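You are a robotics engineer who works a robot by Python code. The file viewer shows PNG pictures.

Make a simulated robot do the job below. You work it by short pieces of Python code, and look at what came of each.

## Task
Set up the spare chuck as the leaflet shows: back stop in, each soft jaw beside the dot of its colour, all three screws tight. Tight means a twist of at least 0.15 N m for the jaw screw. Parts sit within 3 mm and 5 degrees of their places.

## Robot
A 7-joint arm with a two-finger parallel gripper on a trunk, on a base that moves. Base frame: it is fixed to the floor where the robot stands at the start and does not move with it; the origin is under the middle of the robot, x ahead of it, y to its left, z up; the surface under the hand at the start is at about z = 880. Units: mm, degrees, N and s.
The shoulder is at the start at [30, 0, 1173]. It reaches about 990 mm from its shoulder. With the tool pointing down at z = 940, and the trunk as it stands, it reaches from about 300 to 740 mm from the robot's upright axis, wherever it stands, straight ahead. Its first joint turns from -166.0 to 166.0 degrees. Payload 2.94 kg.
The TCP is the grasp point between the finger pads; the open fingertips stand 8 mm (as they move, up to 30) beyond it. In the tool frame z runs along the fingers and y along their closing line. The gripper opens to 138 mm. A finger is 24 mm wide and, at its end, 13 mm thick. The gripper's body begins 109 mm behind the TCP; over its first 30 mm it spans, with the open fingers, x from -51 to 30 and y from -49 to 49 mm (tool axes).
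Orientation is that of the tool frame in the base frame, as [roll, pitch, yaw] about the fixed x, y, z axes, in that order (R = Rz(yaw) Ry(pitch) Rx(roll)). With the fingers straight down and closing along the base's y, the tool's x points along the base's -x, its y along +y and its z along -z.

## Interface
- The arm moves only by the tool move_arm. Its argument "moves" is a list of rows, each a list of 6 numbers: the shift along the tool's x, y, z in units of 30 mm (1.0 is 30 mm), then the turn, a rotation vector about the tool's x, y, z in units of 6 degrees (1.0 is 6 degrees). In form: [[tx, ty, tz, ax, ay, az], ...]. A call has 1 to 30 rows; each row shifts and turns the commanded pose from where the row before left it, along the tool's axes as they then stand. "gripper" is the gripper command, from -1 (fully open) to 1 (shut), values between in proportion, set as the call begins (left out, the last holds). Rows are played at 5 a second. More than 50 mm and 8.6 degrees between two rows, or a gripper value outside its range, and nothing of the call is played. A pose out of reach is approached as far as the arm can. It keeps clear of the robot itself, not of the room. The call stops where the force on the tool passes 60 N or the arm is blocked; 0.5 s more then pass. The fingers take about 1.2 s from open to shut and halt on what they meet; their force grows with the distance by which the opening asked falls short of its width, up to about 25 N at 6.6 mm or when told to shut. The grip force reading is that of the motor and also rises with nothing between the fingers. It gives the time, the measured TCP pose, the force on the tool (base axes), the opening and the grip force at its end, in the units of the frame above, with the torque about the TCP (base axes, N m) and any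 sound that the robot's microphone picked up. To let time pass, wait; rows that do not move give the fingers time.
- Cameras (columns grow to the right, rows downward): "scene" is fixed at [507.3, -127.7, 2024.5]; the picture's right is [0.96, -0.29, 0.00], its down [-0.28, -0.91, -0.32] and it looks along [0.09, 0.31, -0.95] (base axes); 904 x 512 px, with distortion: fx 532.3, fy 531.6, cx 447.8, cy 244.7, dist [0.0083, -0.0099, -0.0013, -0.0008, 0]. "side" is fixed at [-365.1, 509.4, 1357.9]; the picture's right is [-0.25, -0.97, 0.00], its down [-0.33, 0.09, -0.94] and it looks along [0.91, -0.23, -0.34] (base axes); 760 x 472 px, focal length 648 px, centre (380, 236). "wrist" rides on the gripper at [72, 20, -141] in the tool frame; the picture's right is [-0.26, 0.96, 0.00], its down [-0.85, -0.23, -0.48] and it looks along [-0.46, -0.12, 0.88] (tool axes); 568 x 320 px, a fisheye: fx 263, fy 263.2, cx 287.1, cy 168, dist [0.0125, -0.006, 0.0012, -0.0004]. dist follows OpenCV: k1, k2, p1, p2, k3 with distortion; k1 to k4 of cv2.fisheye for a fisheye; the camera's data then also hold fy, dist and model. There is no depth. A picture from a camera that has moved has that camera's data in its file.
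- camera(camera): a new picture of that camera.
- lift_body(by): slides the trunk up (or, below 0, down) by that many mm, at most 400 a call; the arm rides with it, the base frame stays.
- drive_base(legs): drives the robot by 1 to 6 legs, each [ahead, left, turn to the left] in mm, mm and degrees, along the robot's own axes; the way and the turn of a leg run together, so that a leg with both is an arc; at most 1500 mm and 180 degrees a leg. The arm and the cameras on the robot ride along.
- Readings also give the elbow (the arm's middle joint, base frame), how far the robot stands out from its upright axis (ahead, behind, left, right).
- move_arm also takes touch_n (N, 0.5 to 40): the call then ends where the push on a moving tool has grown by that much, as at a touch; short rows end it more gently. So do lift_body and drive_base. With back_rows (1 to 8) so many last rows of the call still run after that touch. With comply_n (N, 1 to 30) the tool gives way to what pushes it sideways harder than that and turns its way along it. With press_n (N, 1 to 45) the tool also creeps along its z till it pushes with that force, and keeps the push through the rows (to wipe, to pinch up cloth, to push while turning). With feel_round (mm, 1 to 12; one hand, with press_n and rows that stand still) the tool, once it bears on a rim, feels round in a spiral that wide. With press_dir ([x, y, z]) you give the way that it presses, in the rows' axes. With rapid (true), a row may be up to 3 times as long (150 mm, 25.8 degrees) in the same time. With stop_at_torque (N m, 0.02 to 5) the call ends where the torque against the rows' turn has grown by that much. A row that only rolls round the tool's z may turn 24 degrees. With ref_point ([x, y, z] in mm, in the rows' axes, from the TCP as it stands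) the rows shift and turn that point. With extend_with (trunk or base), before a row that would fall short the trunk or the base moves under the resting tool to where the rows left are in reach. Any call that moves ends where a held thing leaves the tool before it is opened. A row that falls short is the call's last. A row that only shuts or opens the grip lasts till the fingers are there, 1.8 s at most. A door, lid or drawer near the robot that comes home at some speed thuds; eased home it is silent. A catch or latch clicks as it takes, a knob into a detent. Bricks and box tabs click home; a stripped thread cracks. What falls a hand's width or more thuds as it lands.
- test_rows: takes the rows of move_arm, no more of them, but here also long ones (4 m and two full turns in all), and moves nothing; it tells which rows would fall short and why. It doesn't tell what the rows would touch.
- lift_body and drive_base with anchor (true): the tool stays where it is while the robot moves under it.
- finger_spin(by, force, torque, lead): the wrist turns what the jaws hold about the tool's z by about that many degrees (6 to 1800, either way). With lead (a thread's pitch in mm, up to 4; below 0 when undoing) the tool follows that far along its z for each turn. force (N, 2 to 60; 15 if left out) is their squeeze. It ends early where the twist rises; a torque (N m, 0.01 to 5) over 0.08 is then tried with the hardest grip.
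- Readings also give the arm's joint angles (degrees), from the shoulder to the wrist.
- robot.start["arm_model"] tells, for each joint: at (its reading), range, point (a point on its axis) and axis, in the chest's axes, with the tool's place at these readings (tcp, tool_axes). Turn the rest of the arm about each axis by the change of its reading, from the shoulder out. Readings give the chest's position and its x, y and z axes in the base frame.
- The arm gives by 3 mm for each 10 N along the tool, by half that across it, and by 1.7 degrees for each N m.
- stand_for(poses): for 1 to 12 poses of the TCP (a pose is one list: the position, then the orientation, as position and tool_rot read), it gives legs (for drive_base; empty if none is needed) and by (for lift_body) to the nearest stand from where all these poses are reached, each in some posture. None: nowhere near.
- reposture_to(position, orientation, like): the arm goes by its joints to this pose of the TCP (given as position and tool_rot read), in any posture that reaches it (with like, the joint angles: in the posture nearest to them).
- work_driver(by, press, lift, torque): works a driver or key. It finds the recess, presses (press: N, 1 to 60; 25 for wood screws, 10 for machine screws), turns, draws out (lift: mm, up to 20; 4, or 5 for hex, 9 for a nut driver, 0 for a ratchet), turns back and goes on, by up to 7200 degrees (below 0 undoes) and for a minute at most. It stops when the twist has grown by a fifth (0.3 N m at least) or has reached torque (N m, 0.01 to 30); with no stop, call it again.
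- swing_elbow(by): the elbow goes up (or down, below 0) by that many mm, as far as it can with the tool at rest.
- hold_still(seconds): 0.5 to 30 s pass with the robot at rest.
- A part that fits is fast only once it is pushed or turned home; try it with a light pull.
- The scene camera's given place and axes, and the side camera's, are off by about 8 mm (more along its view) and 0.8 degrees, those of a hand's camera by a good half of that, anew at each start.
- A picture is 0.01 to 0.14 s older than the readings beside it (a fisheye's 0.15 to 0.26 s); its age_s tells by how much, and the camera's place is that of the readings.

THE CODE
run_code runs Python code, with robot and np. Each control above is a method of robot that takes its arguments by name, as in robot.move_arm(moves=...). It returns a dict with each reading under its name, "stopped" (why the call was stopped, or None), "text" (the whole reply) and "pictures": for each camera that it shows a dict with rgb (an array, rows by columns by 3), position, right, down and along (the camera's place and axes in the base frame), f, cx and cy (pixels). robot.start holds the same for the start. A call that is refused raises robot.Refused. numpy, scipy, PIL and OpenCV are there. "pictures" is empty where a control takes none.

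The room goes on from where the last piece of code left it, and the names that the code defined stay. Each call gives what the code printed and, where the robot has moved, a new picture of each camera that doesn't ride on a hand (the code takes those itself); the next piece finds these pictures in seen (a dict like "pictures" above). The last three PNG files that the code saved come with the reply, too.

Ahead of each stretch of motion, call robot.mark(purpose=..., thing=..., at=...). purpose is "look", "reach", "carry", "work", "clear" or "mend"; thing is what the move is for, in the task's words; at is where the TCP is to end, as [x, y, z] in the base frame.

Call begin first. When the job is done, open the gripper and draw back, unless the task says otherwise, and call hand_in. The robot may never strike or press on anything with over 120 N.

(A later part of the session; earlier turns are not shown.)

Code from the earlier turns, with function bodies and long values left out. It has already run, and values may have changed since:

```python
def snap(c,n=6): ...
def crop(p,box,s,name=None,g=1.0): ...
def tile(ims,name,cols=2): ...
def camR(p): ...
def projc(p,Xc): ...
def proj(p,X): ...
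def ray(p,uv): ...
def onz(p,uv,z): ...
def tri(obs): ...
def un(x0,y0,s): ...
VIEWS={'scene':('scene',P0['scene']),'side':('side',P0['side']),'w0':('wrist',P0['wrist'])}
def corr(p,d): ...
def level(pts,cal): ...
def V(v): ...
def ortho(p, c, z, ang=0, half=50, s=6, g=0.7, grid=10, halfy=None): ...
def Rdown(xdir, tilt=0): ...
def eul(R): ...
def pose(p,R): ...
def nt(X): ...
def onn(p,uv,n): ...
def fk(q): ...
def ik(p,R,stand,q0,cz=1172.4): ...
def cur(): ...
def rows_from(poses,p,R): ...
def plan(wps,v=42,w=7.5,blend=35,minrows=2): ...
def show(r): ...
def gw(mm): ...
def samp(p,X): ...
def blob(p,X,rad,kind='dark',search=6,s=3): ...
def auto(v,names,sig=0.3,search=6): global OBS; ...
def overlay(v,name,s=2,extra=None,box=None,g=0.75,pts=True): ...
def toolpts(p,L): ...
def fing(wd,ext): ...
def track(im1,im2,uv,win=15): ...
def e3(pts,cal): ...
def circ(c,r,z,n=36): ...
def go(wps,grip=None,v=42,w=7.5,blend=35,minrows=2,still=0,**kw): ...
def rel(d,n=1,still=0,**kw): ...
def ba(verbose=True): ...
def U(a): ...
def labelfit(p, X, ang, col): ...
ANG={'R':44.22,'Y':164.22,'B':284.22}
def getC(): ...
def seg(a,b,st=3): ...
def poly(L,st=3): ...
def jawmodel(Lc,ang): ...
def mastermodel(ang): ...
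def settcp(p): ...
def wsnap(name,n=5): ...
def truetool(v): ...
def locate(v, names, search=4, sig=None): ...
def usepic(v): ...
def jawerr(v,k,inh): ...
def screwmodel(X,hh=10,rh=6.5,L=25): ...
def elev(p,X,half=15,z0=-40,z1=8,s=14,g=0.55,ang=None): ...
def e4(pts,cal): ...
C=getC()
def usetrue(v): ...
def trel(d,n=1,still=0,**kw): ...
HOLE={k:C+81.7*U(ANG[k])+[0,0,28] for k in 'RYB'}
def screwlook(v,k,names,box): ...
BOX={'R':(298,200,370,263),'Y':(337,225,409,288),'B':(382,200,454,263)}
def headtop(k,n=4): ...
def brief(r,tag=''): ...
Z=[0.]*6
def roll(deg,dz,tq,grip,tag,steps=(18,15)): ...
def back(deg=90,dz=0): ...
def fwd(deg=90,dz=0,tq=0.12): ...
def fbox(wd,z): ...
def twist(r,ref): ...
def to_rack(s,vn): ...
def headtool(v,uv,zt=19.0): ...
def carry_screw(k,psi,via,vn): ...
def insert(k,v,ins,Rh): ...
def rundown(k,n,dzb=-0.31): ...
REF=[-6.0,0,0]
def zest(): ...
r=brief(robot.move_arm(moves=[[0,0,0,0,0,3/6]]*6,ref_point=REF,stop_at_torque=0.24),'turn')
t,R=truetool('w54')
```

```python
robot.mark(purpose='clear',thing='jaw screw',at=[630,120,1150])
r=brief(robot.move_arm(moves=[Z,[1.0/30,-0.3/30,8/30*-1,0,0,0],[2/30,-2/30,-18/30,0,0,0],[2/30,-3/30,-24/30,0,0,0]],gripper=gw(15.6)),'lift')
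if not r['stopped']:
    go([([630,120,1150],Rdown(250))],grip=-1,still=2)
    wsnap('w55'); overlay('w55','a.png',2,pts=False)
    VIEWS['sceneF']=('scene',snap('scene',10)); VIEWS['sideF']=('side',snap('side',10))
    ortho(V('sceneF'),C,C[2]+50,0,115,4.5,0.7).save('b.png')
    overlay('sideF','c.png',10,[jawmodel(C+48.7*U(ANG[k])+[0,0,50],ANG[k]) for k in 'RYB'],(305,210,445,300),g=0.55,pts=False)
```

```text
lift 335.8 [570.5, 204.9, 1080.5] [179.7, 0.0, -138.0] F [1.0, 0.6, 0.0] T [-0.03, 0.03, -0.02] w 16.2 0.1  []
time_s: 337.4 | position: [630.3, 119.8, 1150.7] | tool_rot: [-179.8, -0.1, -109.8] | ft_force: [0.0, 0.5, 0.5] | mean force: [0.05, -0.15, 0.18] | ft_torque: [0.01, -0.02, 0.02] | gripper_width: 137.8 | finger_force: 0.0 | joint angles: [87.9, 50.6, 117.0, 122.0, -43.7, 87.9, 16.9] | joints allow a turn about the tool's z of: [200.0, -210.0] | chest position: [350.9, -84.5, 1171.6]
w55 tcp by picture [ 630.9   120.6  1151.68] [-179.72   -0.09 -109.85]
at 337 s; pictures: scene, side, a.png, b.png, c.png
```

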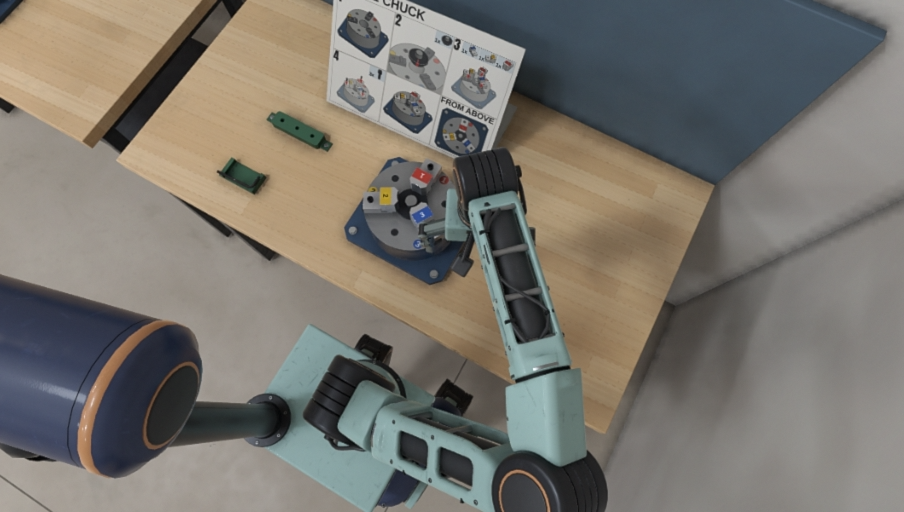

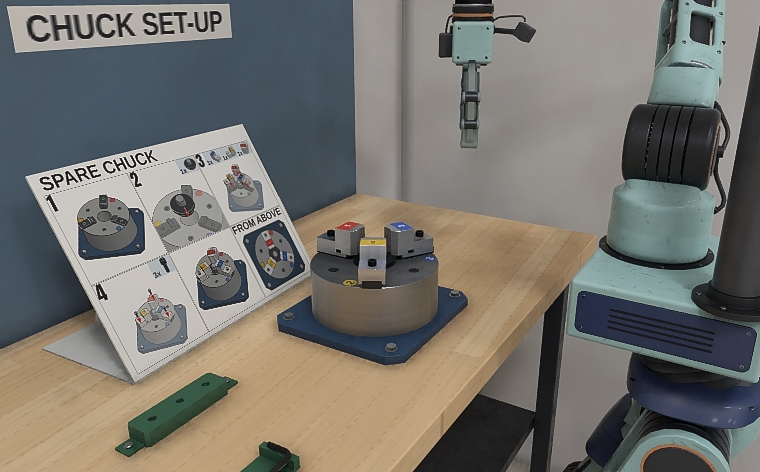

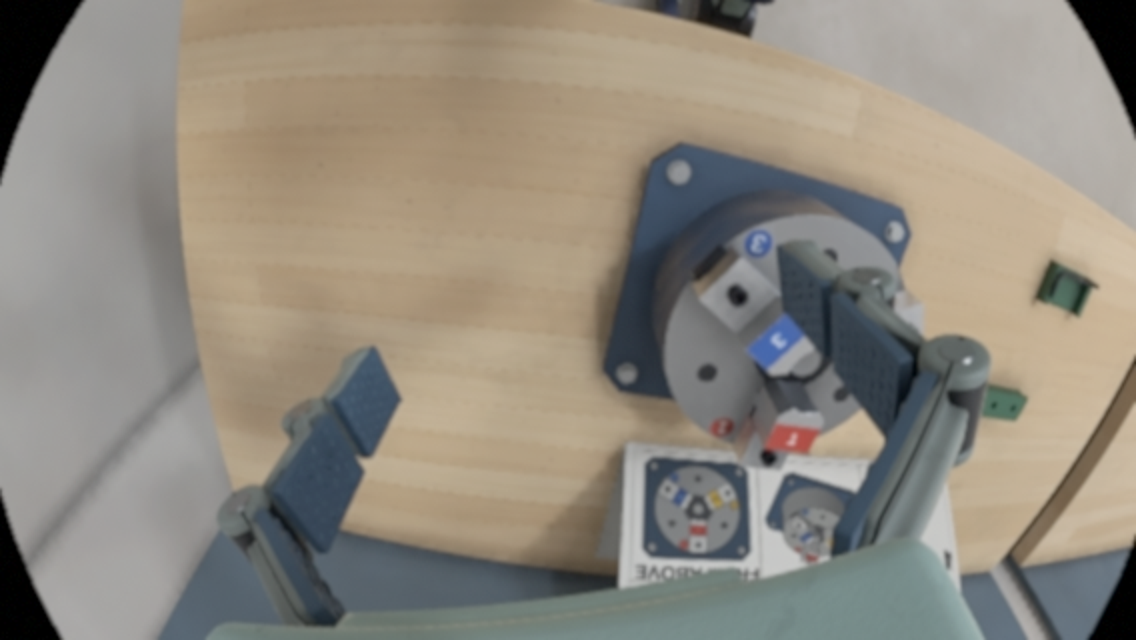

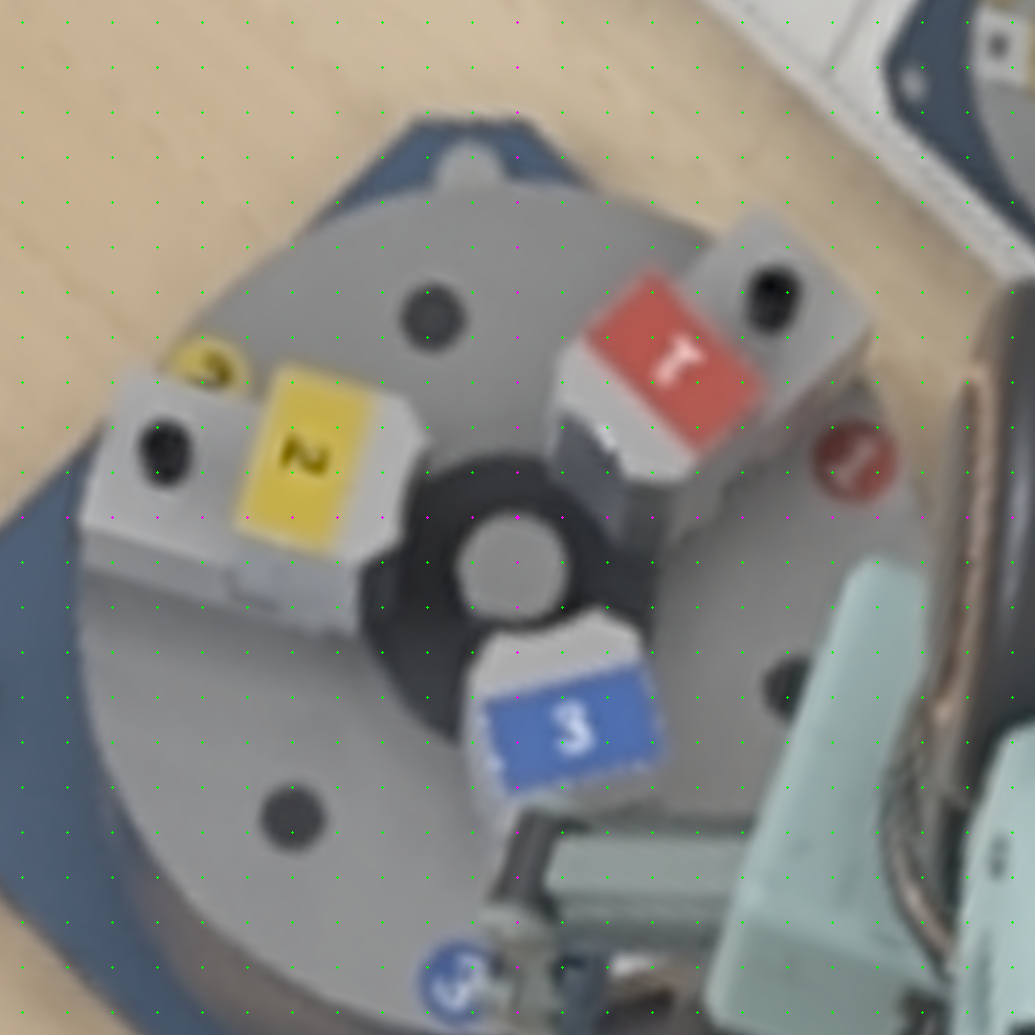

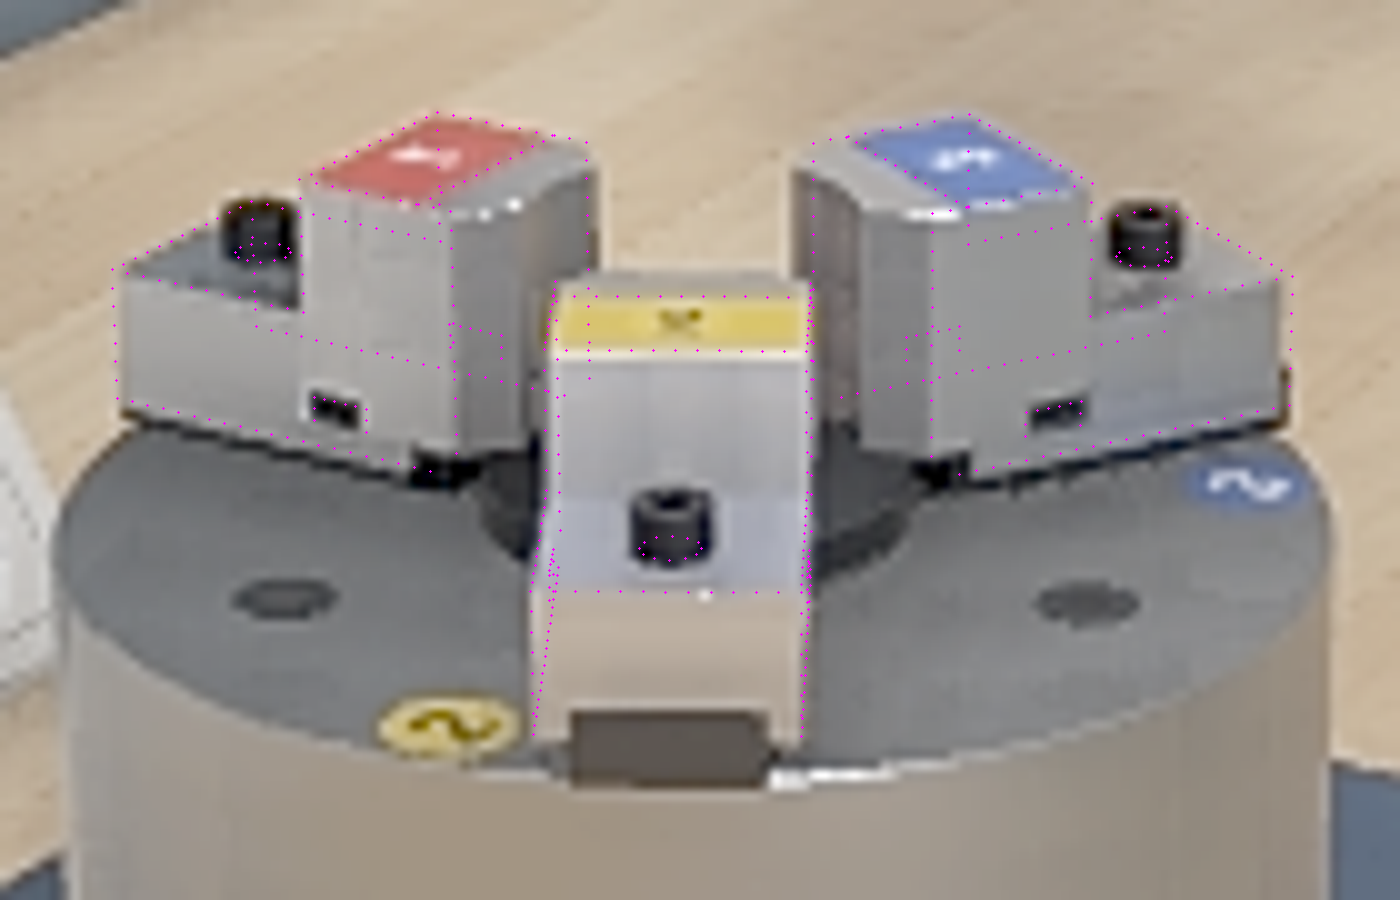

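```python
for k in 'RYB':
    L=labelfit(V('sceneF'),C+48.7*U(ANG[k])+[0,0,50],ANG[k],k); d=L[0]-C
    print(k,'radial %.1f lateral %.1f turn %.1f'%(d@U(ANG[k]),d@U(ANG[k]+90),L[1]-ANG[k]),L[2])
Y,_=blob(V('sceneF'),C+[0,0,22],12.3,'bright',3); print('stop',Y-C)
tile([elev(V('sideF'),HOLE[k],14,-8,16,14) for k in 'RYB'],'a.png',3)
```

```text
R radial 49.0 lateral 0.2 turn 0.3 [21.41 36.23]
Y radial 48.7 lateral 0.3 turn -0.5 [21.15 35.75]
B radial 48.8 lateral 0.4 turn -0.7 [21.47 36.39]
stop [ 0.11  0.97 22.  ]
at 337 s; pictures: a.png
```

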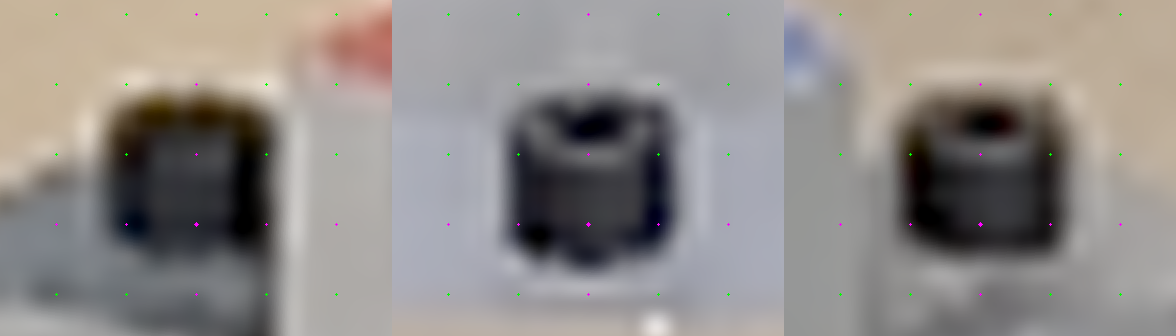

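Request:
hand_in()

```text
Handed in.
```

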